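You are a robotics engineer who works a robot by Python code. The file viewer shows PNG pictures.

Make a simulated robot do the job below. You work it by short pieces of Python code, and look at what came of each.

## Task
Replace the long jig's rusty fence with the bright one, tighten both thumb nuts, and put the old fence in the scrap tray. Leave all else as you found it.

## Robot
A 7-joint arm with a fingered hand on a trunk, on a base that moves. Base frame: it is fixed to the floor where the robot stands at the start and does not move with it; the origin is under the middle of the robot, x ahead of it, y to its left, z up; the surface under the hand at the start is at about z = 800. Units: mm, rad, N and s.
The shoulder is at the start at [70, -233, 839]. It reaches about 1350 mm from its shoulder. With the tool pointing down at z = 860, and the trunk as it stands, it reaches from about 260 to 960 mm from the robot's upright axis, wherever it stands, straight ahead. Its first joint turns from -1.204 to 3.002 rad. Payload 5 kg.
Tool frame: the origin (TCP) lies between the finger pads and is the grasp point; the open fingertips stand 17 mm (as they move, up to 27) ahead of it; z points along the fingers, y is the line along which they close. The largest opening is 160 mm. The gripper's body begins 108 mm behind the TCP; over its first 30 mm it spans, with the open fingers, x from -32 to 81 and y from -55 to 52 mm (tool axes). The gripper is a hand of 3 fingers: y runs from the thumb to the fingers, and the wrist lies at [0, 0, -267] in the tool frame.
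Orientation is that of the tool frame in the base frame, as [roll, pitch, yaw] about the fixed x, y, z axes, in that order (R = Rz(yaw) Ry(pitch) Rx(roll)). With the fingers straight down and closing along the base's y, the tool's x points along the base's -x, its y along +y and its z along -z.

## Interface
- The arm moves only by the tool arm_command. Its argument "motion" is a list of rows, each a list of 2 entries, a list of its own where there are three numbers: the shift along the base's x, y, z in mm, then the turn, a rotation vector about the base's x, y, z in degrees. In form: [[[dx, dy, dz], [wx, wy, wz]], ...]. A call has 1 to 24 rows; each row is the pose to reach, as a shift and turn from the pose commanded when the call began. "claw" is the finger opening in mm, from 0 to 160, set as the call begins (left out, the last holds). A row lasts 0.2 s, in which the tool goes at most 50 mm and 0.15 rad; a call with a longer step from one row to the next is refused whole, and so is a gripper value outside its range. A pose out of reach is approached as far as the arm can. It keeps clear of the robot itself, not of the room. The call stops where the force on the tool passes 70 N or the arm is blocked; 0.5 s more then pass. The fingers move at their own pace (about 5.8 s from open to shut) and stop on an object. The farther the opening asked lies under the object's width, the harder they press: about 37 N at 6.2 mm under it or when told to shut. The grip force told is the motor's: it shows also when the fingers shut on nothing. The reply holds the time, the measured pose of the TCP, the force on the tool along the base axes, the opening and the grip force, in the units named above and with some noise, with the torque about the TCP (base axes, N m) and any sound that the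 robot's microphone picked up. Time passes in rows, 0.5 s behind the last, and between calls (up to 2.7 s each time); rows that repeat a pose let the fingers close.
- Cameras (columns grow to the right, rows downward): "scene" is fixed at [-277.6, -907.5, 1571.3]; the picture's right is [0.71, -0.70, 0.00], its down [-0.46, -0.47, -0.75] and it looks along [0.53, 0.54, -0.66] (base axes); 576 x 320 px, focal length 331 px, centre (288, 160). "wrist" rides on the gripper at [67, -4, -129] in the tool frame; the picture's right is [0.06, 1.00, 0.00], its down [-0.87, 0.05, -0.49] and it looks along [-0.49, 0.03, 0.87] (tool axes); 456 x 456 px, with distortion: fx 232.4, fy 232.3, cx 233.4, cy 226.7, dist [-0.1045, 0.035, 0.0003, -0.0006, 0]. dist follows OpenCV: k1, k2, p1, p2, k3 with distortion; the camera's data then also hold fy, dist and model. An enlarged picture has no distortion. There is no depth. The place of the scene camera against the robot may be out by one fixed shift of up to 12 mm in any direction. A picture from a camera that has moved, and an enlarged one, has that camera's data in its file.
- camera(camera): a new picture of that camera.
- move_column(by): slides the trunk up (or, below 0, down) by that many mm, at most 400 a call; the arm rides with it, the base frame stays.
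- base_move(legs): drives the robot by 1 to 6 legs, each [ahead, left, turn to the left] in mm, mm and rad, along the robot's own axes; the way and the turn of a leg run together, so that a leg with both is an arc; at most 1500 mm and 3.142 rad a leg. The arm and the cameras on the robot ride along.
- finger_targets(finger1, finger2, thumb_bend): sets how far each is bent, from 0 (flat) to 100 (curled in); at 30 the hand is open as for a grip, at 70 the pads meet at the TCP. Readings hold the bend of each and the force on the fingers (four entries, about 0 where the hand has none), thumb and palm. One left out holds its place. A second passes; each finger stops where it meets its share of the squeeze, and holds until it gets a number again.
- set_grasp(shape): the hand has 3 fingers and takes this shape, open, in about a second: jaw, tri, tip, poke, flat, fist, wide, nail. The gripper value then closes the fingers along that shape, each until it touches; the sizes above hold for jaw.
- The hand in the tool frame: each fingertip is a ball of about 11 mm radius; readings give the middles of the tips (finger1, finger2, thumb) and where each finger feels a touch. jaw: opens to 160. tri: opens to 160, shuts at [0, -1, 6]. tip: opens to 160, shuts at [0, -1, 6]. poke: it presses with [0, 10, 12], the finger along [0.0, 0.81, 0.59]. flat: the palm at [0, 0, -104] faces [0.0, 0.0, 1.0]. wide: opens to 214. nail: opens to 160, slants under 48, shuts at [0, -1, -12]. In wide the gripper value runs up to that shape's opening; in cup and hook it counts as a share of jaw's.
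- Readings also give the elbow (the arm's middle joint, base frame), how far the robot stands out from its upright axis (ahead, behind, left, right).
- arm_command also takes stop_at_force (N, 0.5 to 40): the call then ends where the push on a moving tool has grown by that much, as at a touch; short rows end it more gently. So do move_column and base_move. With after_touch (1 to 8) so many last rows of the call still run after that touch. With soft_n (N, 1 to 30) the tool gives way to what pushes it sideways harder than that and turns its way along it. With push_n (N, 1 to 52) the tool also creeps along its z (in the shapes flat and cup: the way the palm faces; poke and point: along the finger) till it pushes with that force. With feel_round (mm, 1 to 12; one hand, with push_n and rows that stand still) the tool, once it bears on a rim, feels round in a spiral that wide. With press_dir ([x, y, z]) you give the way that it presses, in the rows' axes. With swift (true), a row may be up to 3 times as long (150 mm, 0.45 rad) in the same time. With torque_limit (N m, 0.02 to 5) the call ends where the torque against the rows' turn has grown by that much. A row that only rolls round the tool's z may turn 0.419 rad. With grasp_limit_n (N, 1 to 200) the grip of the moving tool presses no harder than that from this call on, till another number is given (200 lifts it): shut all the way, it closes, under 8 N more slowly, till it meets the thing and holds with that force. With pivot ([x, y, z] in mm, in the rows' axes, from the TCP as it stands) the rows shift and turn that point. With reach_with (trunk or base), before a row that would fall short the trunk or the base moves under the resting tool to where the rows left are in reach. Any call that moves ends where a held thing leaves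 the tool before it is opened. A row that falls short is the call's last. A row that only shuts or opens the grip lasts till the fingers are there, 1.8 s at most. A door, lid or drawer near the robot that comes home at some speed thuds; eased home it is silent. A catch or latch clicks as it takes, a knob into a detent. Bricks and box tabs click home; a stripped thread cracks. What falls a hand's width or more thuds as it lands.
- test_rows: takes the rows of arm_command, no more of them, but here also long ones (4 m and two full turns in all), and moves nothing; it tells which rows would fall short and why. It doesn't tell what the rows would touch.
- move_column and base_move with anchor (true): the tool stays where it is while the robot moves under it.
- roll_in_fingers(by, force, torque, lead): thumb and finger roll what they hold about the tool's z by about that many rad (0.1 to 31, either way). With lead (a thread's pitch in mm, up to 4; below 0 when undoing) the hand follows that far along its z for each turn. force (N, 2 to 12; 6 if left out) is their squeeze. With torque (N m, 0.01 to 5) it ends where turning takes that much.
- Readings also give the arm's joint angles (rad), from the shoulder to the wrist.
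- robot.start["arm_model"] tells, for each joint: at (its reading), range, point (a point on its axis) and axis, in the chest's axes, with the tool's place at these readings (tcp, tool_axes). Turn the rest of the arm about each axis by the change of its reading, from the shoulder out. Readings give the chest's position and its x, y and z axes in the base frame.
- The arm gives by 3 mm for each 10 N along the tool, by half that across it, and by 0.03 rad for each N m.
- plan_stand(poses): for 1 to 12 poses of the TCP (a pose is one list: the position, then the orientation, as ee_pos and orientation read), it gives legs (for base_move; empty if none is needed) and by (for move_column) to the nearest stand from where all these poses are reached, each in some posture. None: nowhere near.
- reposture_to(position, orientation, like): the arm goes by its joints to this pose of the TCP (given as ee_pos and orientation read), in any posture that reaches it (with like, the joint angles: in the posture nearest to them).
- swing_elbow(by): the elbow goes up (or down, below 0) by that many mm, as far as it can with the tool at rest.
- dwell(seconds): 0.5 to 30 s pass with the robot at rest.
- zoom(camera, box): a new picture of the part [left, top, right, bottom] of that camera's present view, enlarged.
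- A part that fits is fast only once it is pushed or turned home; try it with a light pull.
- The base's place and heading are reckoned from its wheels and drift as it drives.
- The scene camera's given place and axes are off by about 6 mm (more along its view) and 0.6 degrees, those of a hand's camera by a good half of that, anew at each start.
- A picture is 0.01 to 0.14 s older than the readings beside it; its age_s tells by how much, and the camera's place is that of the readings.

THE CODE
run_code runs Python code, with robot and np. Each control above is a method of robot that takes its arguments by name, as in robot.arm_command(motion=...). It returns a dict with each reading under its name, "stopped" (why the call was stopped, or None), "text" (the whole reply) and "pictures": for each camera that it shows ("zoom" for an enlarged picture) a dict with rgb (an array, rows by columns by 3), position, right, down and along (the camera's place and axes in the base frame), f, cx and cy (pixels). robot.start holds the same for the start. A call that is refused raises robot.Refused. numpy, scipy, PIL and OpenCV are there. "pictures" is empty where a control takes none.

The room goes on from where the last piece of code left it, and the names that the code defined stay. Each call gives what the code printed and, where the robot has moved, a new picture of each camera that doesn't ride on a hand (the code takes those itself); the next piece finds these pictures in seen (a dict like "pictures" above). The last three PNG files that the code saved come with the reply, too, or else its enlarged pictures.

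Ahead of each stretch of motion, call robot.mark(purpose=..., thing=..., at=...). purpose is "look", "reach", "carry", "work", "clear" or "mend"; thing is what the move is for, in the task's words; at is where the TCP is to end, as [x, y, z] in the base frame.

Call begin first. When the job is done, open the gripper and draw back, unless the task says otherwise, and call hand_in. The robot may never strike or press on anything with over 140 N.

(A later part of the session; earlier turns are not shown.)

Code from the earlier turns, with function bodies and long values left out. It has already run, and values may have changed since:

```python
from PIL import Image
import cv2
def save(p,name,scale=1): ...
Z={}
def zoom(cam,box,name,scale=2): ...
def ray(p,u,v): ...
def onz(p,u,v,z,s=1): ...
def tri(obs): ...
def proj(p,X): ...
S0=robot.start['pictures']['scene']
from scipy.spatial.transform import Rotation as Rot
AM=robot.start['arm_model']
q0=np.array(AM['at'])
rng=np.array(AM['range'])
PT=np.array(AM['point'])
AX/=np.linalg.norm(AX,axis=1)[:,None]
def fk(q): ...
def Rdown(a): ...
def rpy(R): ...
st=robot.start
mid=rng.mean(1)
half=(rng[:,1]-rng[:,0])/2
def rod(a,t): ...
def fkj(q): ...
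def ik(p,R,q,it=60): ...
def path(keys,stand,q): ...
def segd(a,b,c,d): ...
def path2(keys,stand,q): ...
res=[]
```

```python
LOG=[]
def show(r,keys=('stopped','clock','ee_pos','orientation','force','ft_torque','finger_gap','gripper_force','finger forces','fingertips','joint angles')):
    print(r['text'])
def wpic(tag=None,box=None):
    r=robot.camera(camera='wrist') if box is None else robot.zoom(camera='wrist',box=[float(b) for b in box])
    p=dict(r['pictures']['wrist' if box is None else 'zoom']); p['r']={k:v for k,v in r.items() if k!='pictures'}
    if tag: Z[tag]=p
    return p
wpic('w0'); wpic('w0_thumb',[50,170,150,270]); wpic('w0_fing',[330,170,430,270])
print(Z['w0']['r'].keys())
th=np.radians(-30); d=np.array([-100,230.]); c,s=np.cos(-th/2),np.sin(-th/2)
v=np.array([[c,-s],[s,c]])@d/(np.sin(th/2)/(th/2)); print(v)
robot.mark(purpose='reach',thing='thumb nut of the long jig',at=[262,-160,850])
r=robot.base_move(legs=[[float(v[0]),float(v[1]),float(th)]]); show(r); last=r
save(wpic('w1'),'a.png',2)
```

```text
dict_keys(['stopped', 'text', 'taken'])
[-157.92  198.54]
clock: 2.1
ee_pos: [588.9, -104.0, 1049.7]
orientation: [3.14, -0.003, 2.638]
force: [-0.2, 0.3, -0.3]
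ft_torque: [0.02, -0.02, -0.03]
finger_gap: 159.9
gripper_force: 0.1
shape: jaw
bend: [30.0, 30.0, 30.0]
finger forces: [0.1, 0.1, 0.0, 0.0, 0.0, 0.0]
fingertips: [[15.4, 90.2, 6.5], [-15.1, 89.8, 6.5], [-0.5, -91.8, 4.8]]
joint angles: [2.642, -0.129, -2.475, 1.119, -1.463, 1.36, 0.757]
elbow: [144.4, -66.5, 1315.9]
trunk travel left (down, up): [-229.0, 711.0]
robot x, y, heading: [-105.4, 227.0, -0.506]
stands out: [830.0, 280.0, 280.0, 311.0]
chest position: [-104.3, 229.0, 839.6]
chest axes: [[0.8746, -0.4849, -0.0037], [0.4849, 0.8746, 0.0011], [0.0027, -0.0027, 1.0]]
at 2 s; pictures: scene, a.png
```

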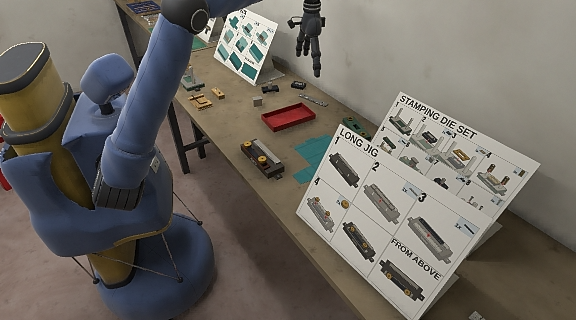

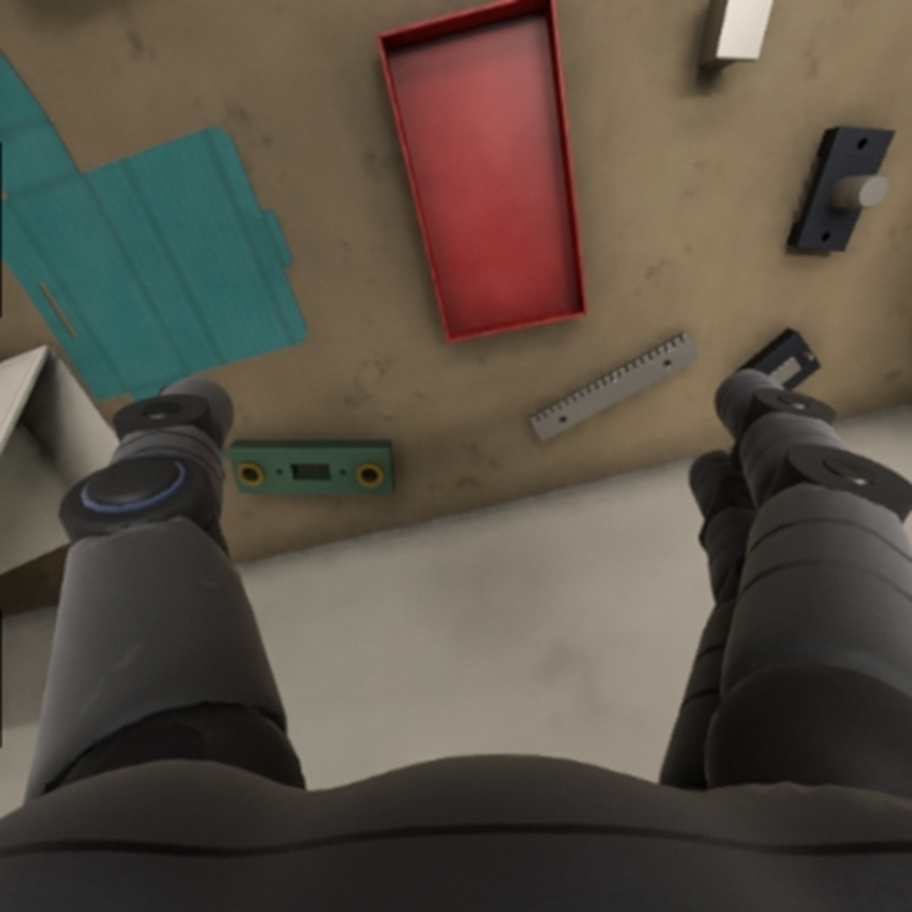

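```python
Z['jig1']=zoom('scene',[218,130,314,184],'a.png')
Z['hand1']=zoom('scene',[262,32,358,86],'b.png')
save(wpic('w1_f',[255,140,359,244]),'c.png',2)
wpic('w1_t',[175,0,295,120]); wpic('w1_d',[366,50,456,140]); wpic('w1_g',[110,190,200,280]); wpic('w1_teal',[60,55,180,175])
print(Z['w1']['r'])
```

```text
{'stopped': None, 'text': 'taken', 'taken': ''}
at 2 s; pictures: a.png, b.png, c.png
```

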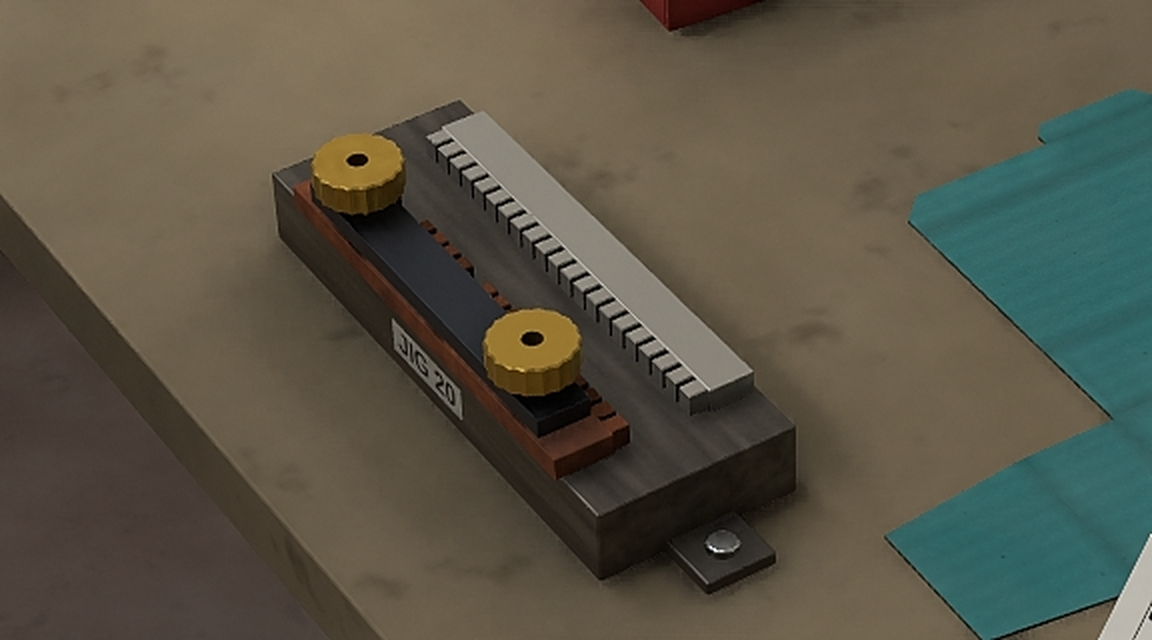

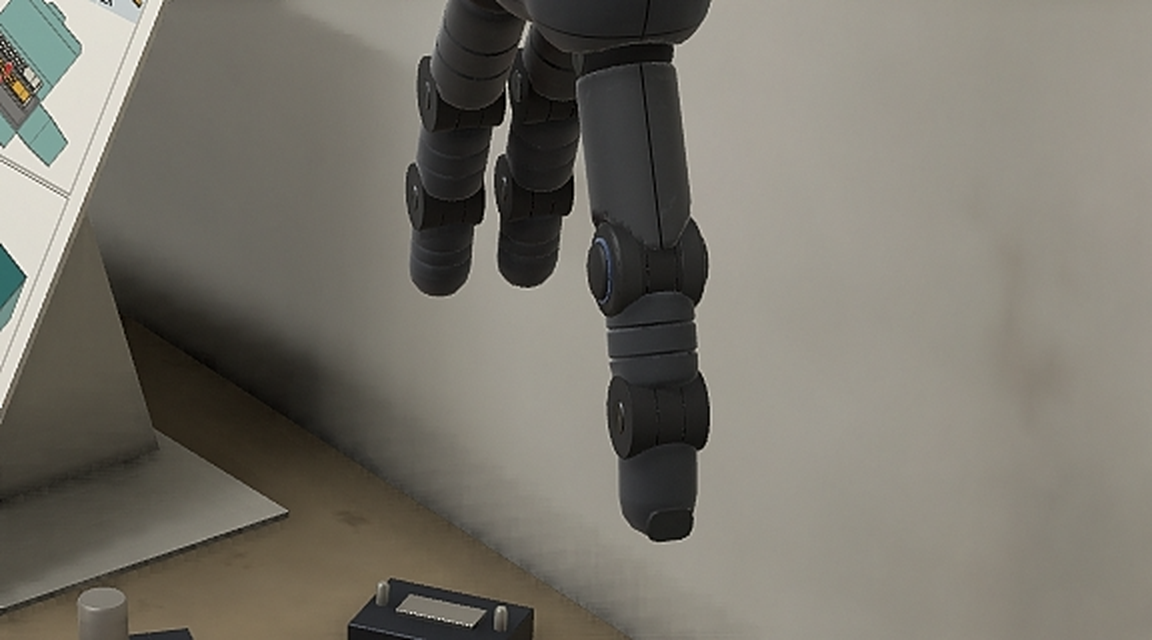

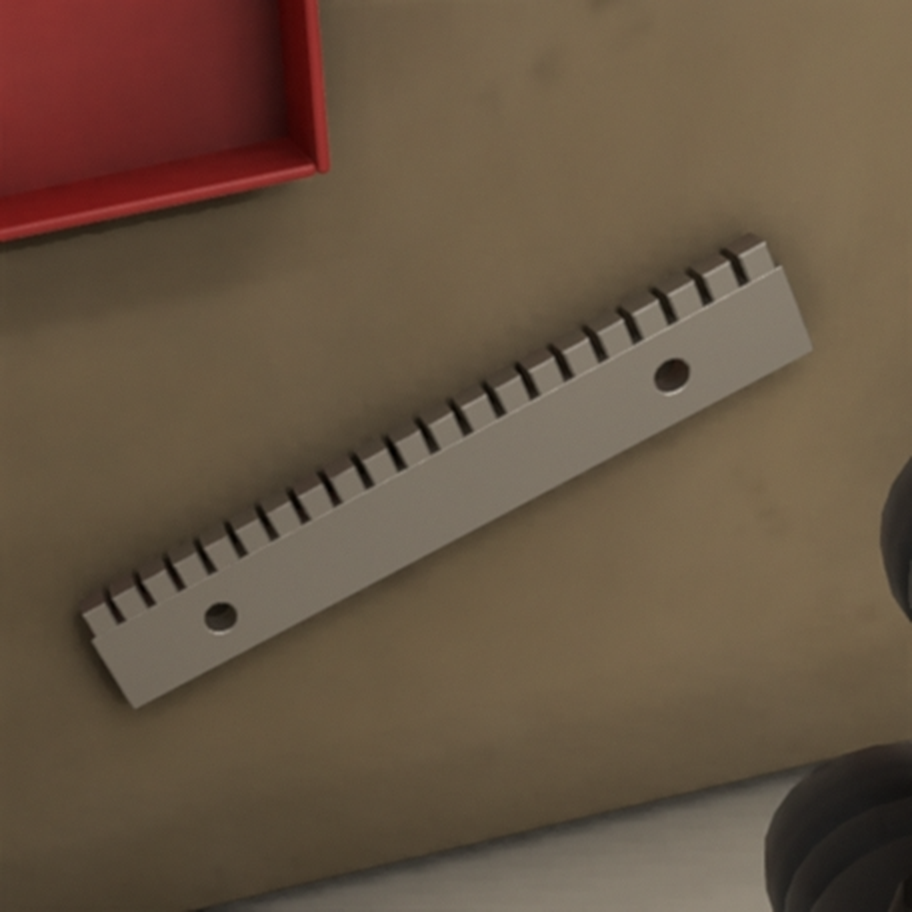

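```python
def pose(r): return np.array(r['ee_pos'],float),Rot.from_euler('xyz',r['orientation']).as_matrix()
P,R=pose(last)
for t,uv in zip(last['fingertips'],[(440,266),(528,257),(658,502)]):
    X=P+R@np.array(t); print(X,proj(Z['hand1'],X)*2,uv)
print(tri([(Z['f'],225,473,2),(Z['w1_f'],221,618,2)]))
print(tri([(Z['f'],672,446,2),(Z['w1_f'],672,376,2)]))
for uv in [(221,618),(672,376)]: print(onz(Z['w1_f'],*uv,808,2))
for uv in [(866,267),(655,182)]: print(onz(Z['s2'],*uv,808,2))
for uv in [(379,35),(449,341),(586,316)]: print('tray',onz(Z['w1'],*uv,825,2))
for uv in [(357,160),(532,338)]: print('nut',onz(Z['jig1'],*uv,851,2))
p=Z['w1']; print(R.T@(p['position']-P), R.T@p['right'],R.T@p['down'],R.T@p['along'])
for t in last['fingertips']: print(proj(p,P+R@np.array(t))*2)
im=np.hstack([Z['w0_thumb']['rgb'],Z['w0_fing']['rgb']]).copy()
P0,R0=pose(robot.start)
for k,off,ts in [('w0_thumb',0,[[-0.5,-91.8,4.8]]),('w0_fing',456,[[15,90,6.6],[-15,90,6.5]])]:
    for t in ts:
        X=P0+R0@np.array(t); o=Z[k]['position']; d=(X-o)/np.linalg.norm(X-o); a=np.cross(d,[0,0,1]);a/=np.linalg.norm(a);b=np.cross(d,a)
        for an in np.linspace(0,2*np.pi,40):
            uv=proj(Z[k],X+11*(np.cos(an)*a+np.sin(an)*b)); cv2.circle(im,(int(uv[0]+off),int(uv[1])),1,(0,255,0),-1)
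Image.fromarray(im).save('a.png')
```

```text
[ 618.93  -17.55 1043.39] [359.43 211.59] (440, 266)
[ 645.45  -32.62 1043.3 ] [447.78 202.26] (528, 257)
[ 545.03 -184.63 1044.75] [580.75 440.08] (658, 502)
(array([725.03, -74.03, 809.65]), [np.float64(0.25075048766404745), np.float64(0.2507504876640003)])
(array([713.65,  24.51, 809.16]), [np.float64(0.02471440019021708), np.float64(0.02471440019012729)])
[725.73 -73.82 808.  ]
[714.21  24.84 808.  ]
[ 712.65 -116.76  808.  ]
[701.93 -19.74 808.  ]
tray [424.55 -83.34 825.  ]
tray [ 615.07 -130.52  825.  ]
tray [641.97 -27.62 825.  ]
nut [ 262.08 -156.38  851.  ]
nut [ 245.83 -253.59  851.  ]
[  64.93   -3.04 -129.31] [0.06 1.   0.  ] [-0.87  0.05 -0.49] [-0.49  0.03  0.87]
[744.68 394.11]
[714.64 473.7 ]
[183.75 410.93]
at 2 s; pictures: a.png
```

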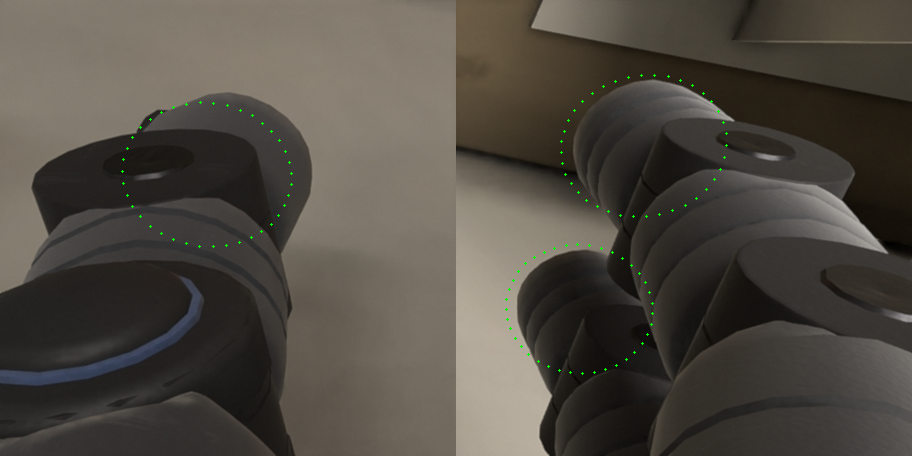

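```python
CAMT=R0.T@(Z['w0']['position']-P0); print(CAMT)
def ease(n):
    t=np.arange(1,n+1)/n
    return t if n<3 else 0.6*(3*t**2-2*t**3)+0.4*t
def mkrows(Pc,Rc,pts,Rt,step=42,ang=0.13,nmin=1,rot_span=(0,1)):
    pts=np.vstack([Pc]+[np.array(p,float) for p in pts])
    if len(pts)>2:   # round the corners
        new=[pts[0]]
        for i in range(1,len(pts)-1):
            a,b,c=pts[i-1:i+2]; r=min(40,0.45*np.linalg.norm(a-b),0.45*np.linalg.norm(c-b))
            A=b+(a-b)/np.linalg.norm(a-b)*r; C=b+(c-b)/np.linalg.norm(c-b)*r
            for t in np.linspace(0,1,9): new.append((1-t)**2*A+2*t*(1-t)*b+t*t*C)
        pts=np.array(new+[pts[-1]])
    L=np.r_[0,np.cumsum(np.linalg.norm(np.diff(pts,axis=0),axis=1))]+np.arange(len(pts))*1e-9
    w=Rot.from_matrix(Rt@Rc.T).as_rotvec()
    for n in range(nmin,200):
        s=ease(n); X=np.array([np.interp(s*L[-1],L,pts[:,k]) for k in range(3)]).T-Pc
        sr=np.clip((s-rot_span[0])/(rot_span[1]-rot_span[0]),0,1); Wv=sr[:,None]*w
        if np.linalg.norm(np.diff(np.vstack([[0,0,0],X]),axis=0),axis=1).max()<=step and np.linalg.norm(np.diff(np.vstack([[0,0,0],Wv]),axis=0),axis=1).max()<=ang: break
    return [[x.tolist(),np.degrees(v).tolist()] for x,v in zip(X,Wv)]
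r=robot.set_grasp(shape='nail'); show(r); last=r
Pc,Rc=pose(r)
rows=mkrows(Pc,Rc,[[268,-135,950]],Rdown(80),step=48,ang=0.14); print(len(rows))
print(robot.test_rows(motion=rows)['text'])
save(wpic('w1b'),'a.png',2); wpic('w1b_f',[255,140,359,244]); wpic('w1b_t',[175,0,295,120])
Z['hand2']=zoom('scene',[262,32,358,86],'b.png')
```

```text
[  66.53   -4.94 -129.93]
clock: 3.0
ee_pos: [592.1, -104.3, 1050.0]
orientation: [3.14, -0.003, 2.638]
force: [0.5, -0.6, -0.3]
ft_torque: [0.06, 0.01, 0.0]
finger_gap: 159.9
gripper_force: 0.1
shape: nail
bend: [30.0, 30.0, 30.0]
finger forces: [0.1, 0.1, 0.0, 0.0, 0.0, 0.0]
fingertips: [[15.4, 90.2, 6.5], [-15.1, 89.8, 6.5], [-0.5, -91.8, 4.8]]
joint angles: [2.642, -0.129, -2.477, 1.119, -1.463, 1.361, 0.757]
elbow: [144.4, -66.5, 1315.9]
trunk travel left (down, up): [-229.0, 711.0]
robot x, y, heading: [-105.2, 226.5, -0.506]
stands out: [830.0, 280.0, 280.0, 312.0]
chest position: [-103.6, 226.2, 838.4]
chest axes: [[0.8748, -0.4845, -0.004], [0.4845, 0.8748, 0.0011], [0.0029, -0.0029, 1.0]]
18
every row is in reach
fingertips at the last pose, as now bent (base frame): [[175.0, -132.0, 945.0], [180.0, -102.0, 945.0], [356.0, -149.0, 946.0]]
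at 3 s; pictures: scene, a.png, b.png
```

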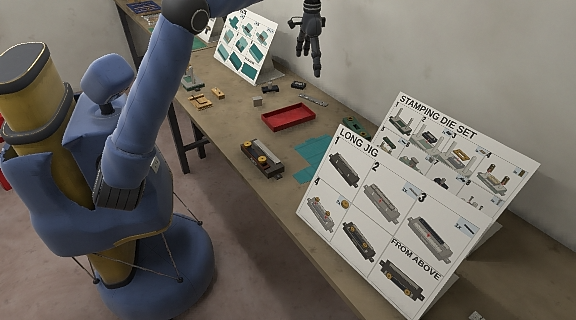

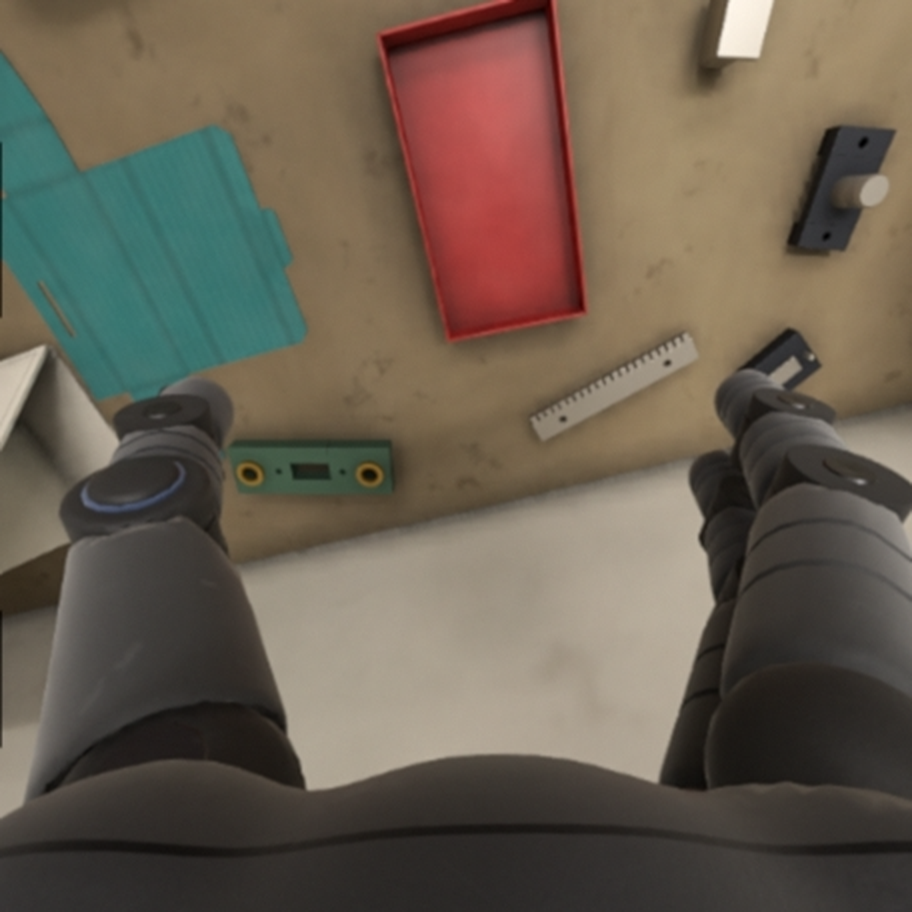

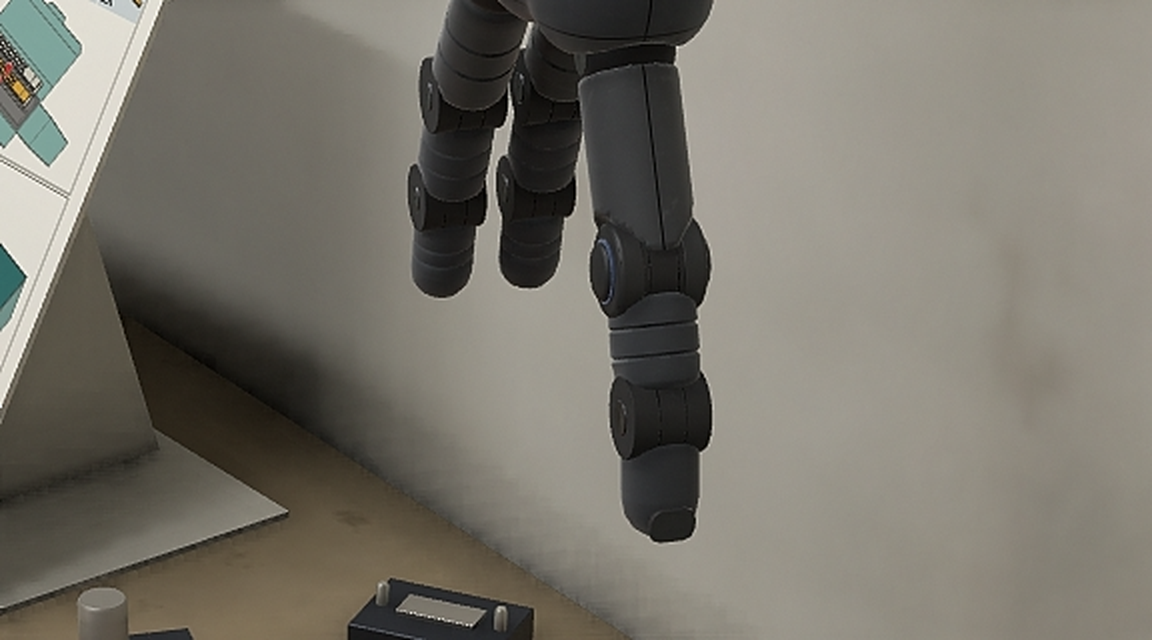

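```python
def avgcam(n=12):
    ps=[wpic() for _ in range(n)]
    pos=np.array([p['position'] for p in ps]); Rs=Rot.from_matrix([np.array([p['right'],p['down'],p['along']]).T for p in ps])
    return pos.mean(0),Rs.mean().as_matrix(),pos.std(0),np.mean([p['rgb'] for p in ps],axis=0).astype(np.uint8)
c1=avgcam(); print(c1[:3])
CMD={'P':np.array([591.5,-104.2,1050.]),'R':Rot.from_euler('xyz',[3.14,-0.003,2.638]).as_matrix()}
def go(pts,Rt=None,step=46,ang=0.135,nmin=1,rot_span=(0,1),hold=0,quiet=False,**kw):
    global last
    if np.ndim(pts)==1: pts=[pts]
    Rt=CMD['R'] if Rt is None else Rt
    rows=mkrows(CMD['P'],CMD['R'],pts,Rt,step,ang,nmin,rot_span); rows+= [rows[-1]]*hold
    assert len(rows)<=24,len(rows)
    r=robot.arm_command(motion=rows,**kw); last=r; LOG.append(r['text'])
    if r['stopped'] or 'push_n' in kw or 'soft_n' in kw:
        CMD['P']=np.array(r['ee_pos'],float); CMD['R']=Rt
    else: CMD['P']=np.array(pts[-1],float); CMD['R']=Rt
    if not quiet: brief(r)
    return r
SKIP=('elbow','trunk travel','robot x, y','stands out','chest','shape:')
def brief(r): print('; '.join(l for l in r['text'].split('\n') if not l.startswith(SKIP)))
robot.mark(purpose='reach',thing='right thumb nut',at=[253,-215,855])
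r=go([258,-205,945],Rdown(80),claw=46); show(r)
save(wpic('w2'),'a.png',2)
Z['hand3']=zoom('scene',[200,95,340,173],'b.png')
```

```text
(array([ 530.5,  -76.7, 1178.8]), array([[ 0.43,  0.79,  0.44],
       [ 0.9 , -0.38, -0.21],
       [ 0.  ,  0.49, -0.87]]), array([0., 0., 0.]))
clock: 7.9; ee_pos: [256.6, -201.6, 943.7]; orientation: [3.142, 0.004, -1.75]; force: [-0.1, -0.6, -0.1]; ft_torque: [0.01, 0.03, 0.01]; finger_gap: 47.4; gripper_force: 0.1; bend: [63.0, 63.0, 47.0]; finger forces: [0.1, 0.0, 0.1, 0.0, 0.0, 0.1]; fingertips: [[14.7, 33.3, -11.8], [-14.7, 32.0, -12.6], [-0.3, -34.6, -13.4]]; joint angles: [2.901, 0.595, -2.25, 2.087, -1.274, 0.988, -0.635]; joints allow a turn about the tool's z of: [3.665, -2.269]
clock: 7.9
ee_pos: [256.6, -201.6, 943.7]
orientation: [3.142, 0.004, -1.75]
force: [-0.1, -0.6, -0.1]
ft_torque: [0.01, 0.03, 0.01]
finger_gap: 47.4
gripper_force: 0.1
shape: nail
bend: [63.0, 63.0, 47.0]
finger forces: [0.1, 0.0, 0.1, 0.0, 0.0, 0.1]
fingertips: [[14.7, 33.3, -11.8], [-14.7, 32.0, -12.6], [-0.3, -34.6, -13.4]]
joint angles: [2.901, 0.595, -2.25, 2.087, -1.274, 0.988, -0.635]
elbow: [-175.9, -327.4, 1303.4]
joints allow a turn about the tool's z of: [3.665, -2.269]
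trunk travel left (down, up): [-229.0, 711.0]
robot x, y, heading: [-105.2, 226.6, -0.506]
stands out: [620.0, 280.0, 280.0, 625.0]
chest position: [-105.7, 225.6, 839.5]
chest axes: [[0.8747, -0.4846, -0.0024], [0.4846, 0.8747, 0.0036], [0.0004, -0.0044, 1.0]]
at 8 s; pictures: scene, a.png, b.png
```

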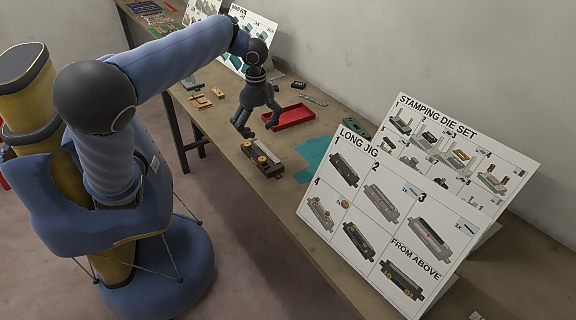

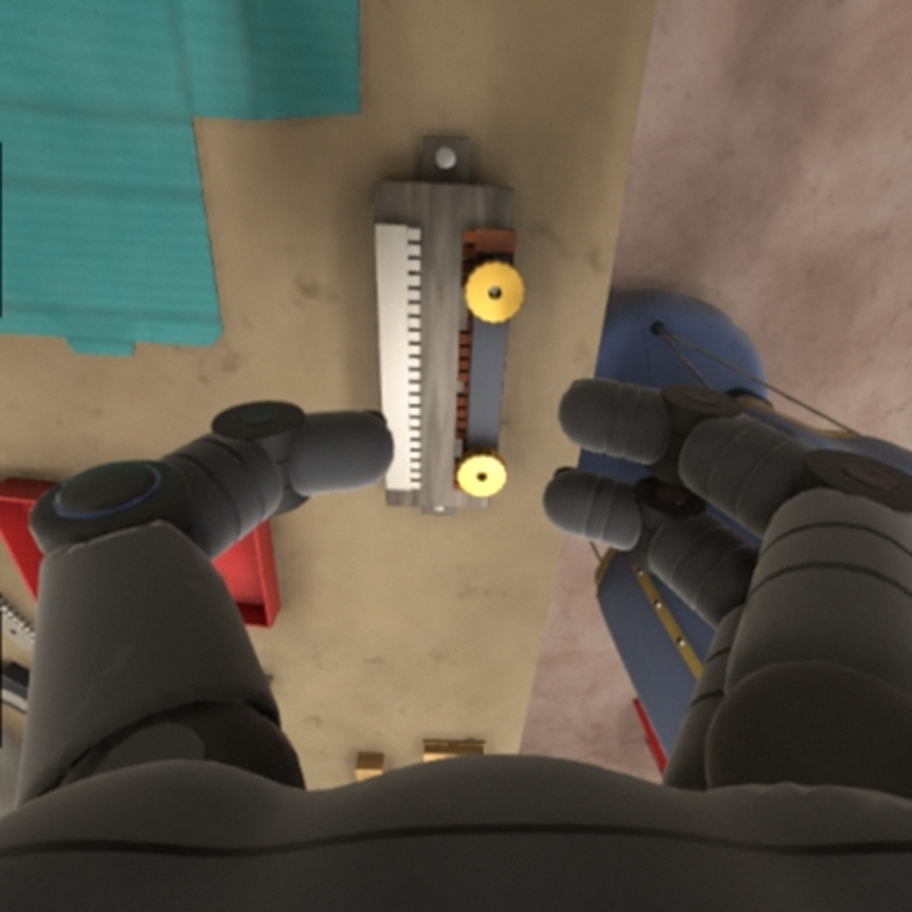

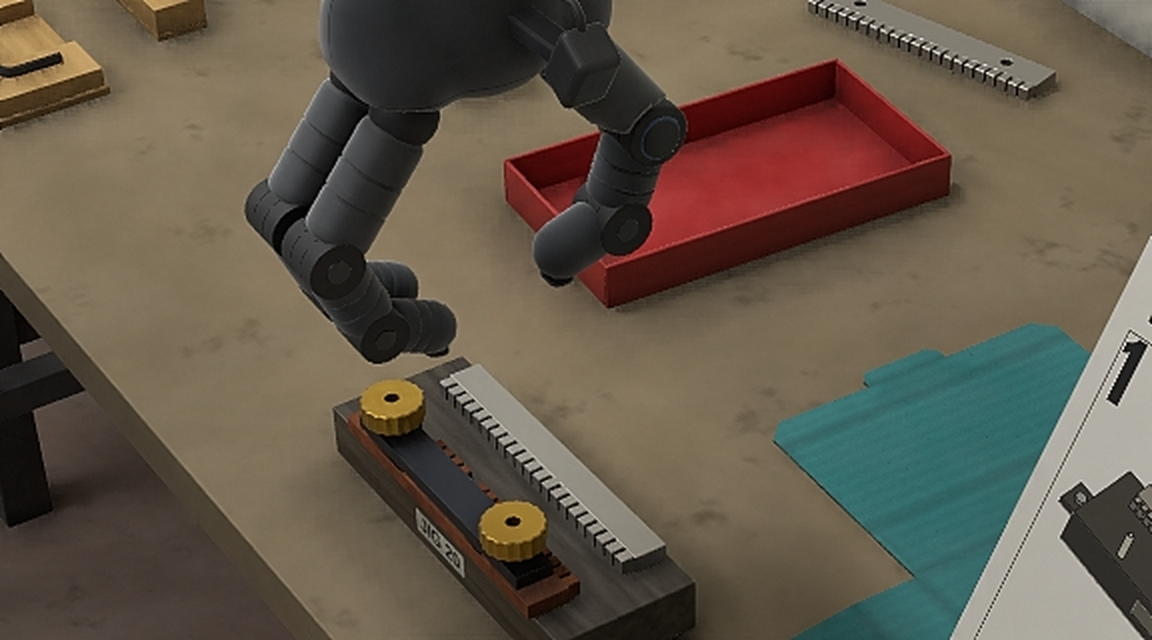

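```python
save(wpic('w2_a',[170,60,280,170]),'a.png',2)
save(wpic('w2_b',[170,155,280,265]),'b.png',2)
Z['hand3b']=zoom('scene',[205,98,301,152],'c.png')
wpic('w2_c',[80,40,220,180]); wpic('w2_d',[100,170,340,410]); wpic('w2_e',[140,160,330,290])
def toolpose(p):
    Rc=np.array([p['right'],p['down'],p['along']]).T; Rt=Rc@CAMR.T
    return p['position']-Rt@CAMT,Rt
CAMR=R0.T@np.array([Z['w0']['right'],Z['w0']['down'],Z['w0']['along']]).T
P,R=pose(last); p=Z['w2']; print(R.T@(p['position']-P)); print(np.round(R.T@np.array([p['right'],p['down'],p['along']]).T,4).tolist(), np.round(CAMR,4).tolist())
print(last['pictures'].keys())
```

```text
[  66.36   -5.05 -130.86]
[[0.0626, -0.8687, -0.4913], [0.998, 0.0542, 0.0314], [-0.0007, -0.4924, 0.8705]] [[0.0624, -0.8691, -0.4906], [0.998, 0.0532, 0.0327], [-0.0024, -0.4917, 0.8707]]
dict_keys([])
at 8 s; pictures: a.png, b.png, c.png
```

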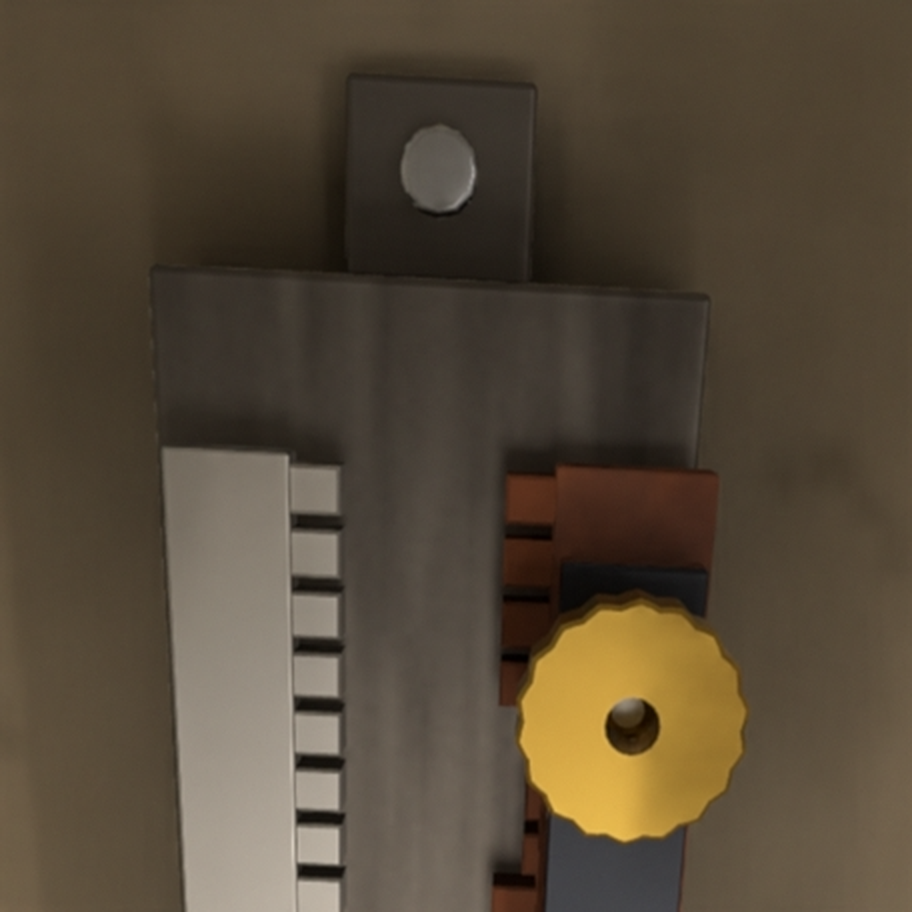

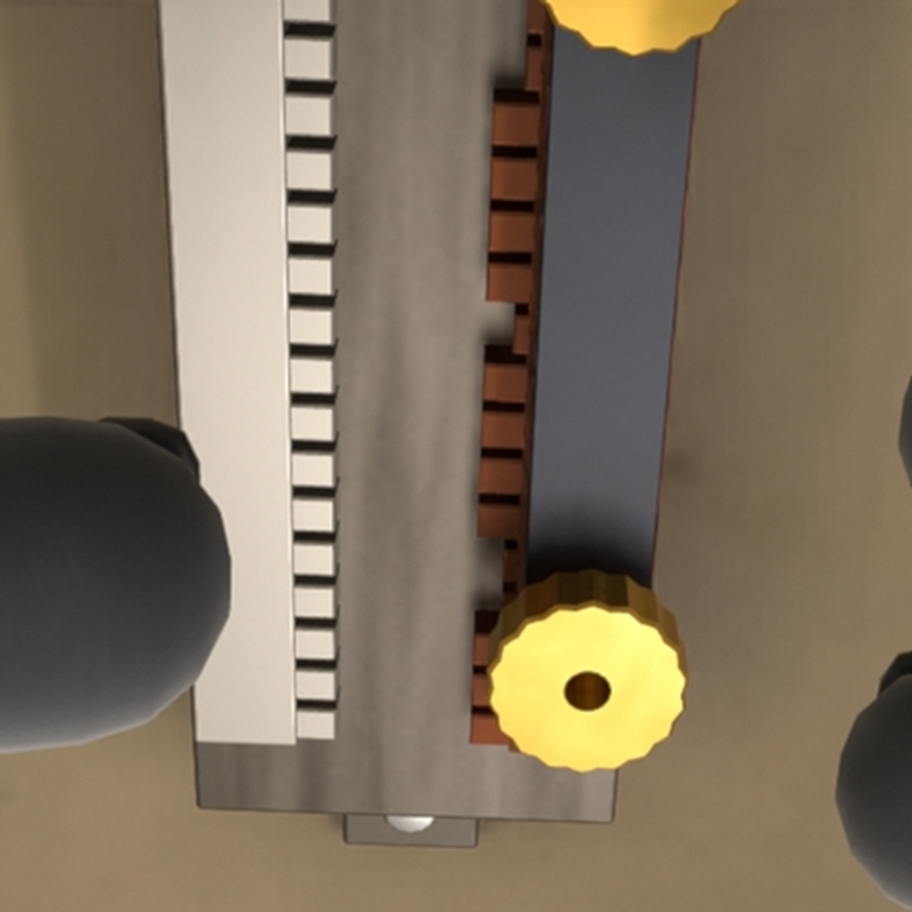

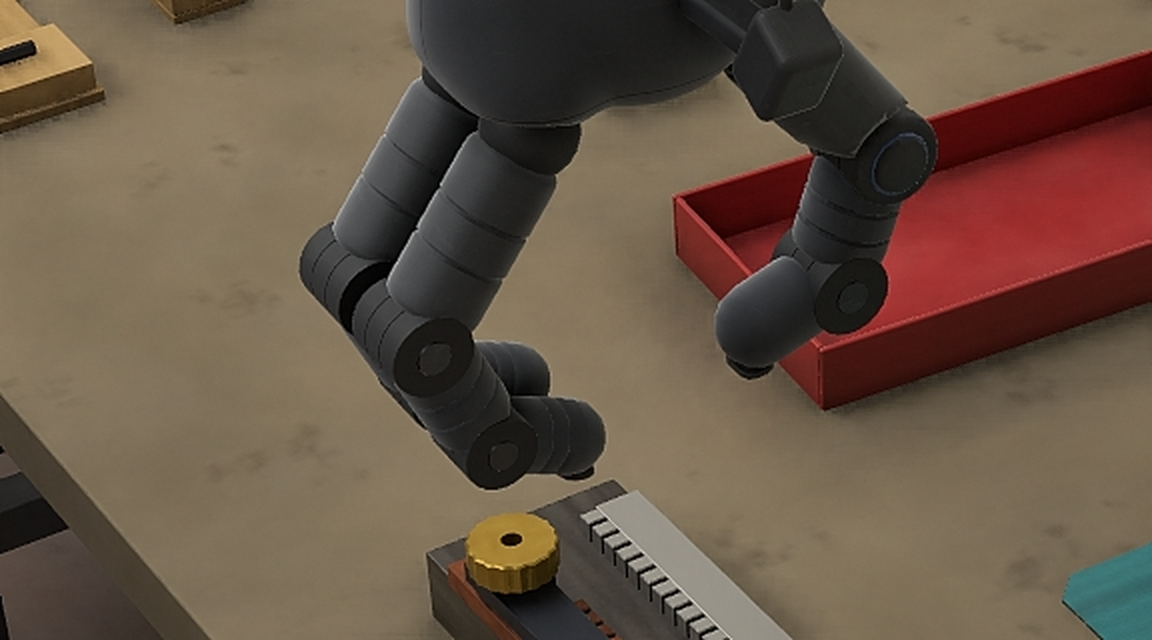

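```python
save(Z['w2_e'],'a.png',2); save(Z['w2_c'],'b.png',2); save(Z['w2_d'],'c.png',2)
```

```text
at 8 s; pictures: a.png, b.png, c.png
```

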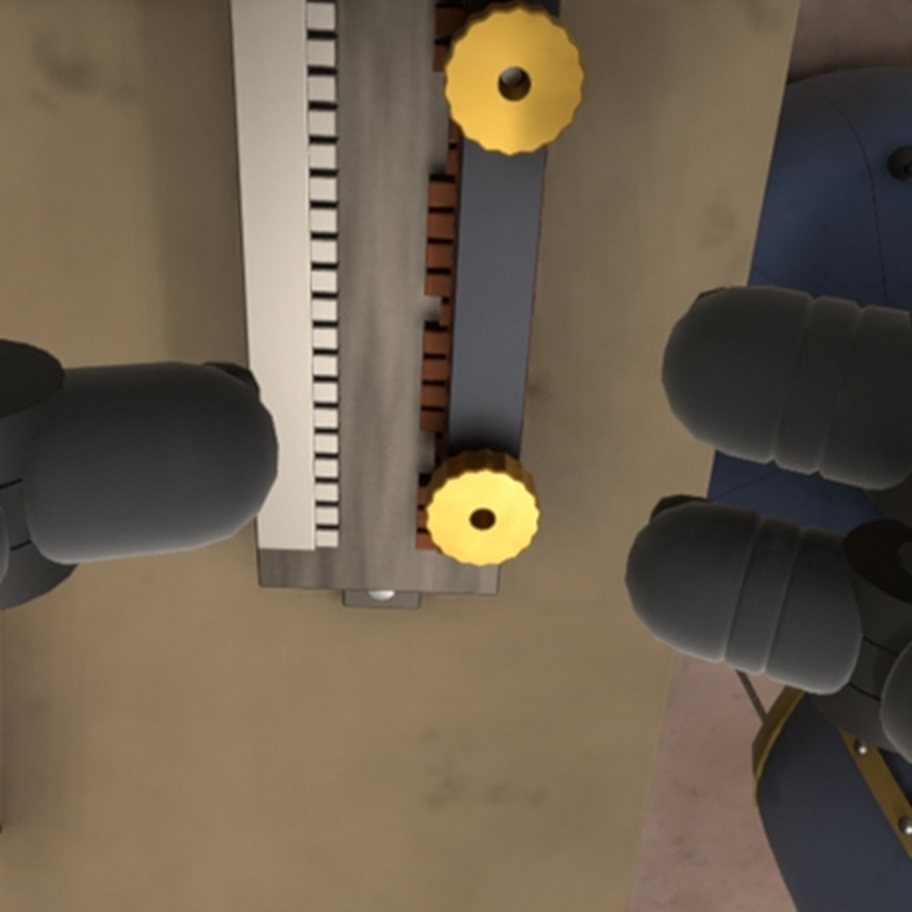

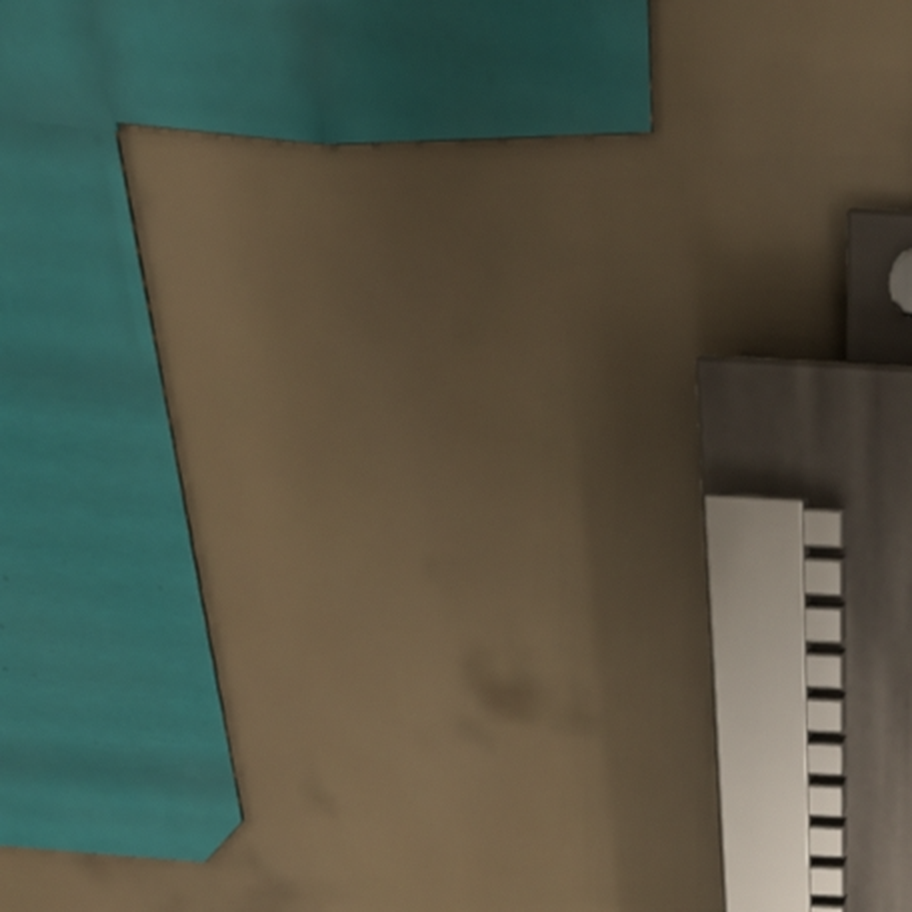

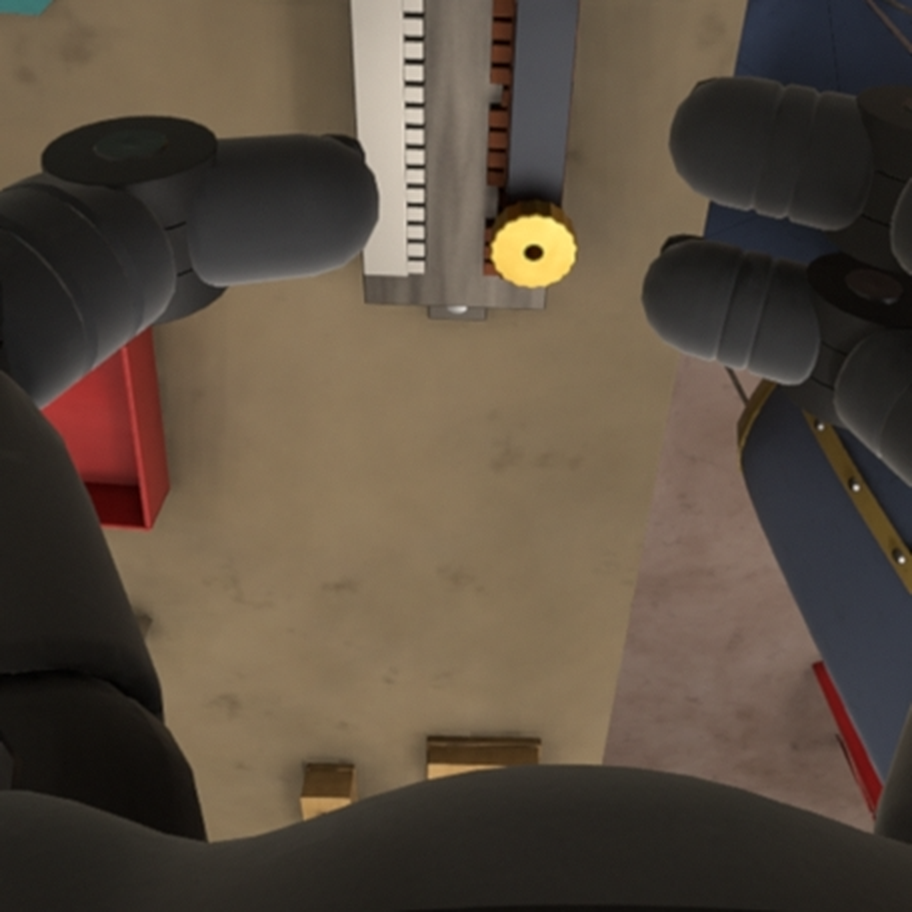

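```python
save(Z['w1_t'],'a.png',2); save(Z['w1_teal'],'b.png',2); Z['s4']=zoom('scene',[280,112,376,166],'c.png')
```

```text
at 8 s; pictures: a.png, b.png, c.png
```

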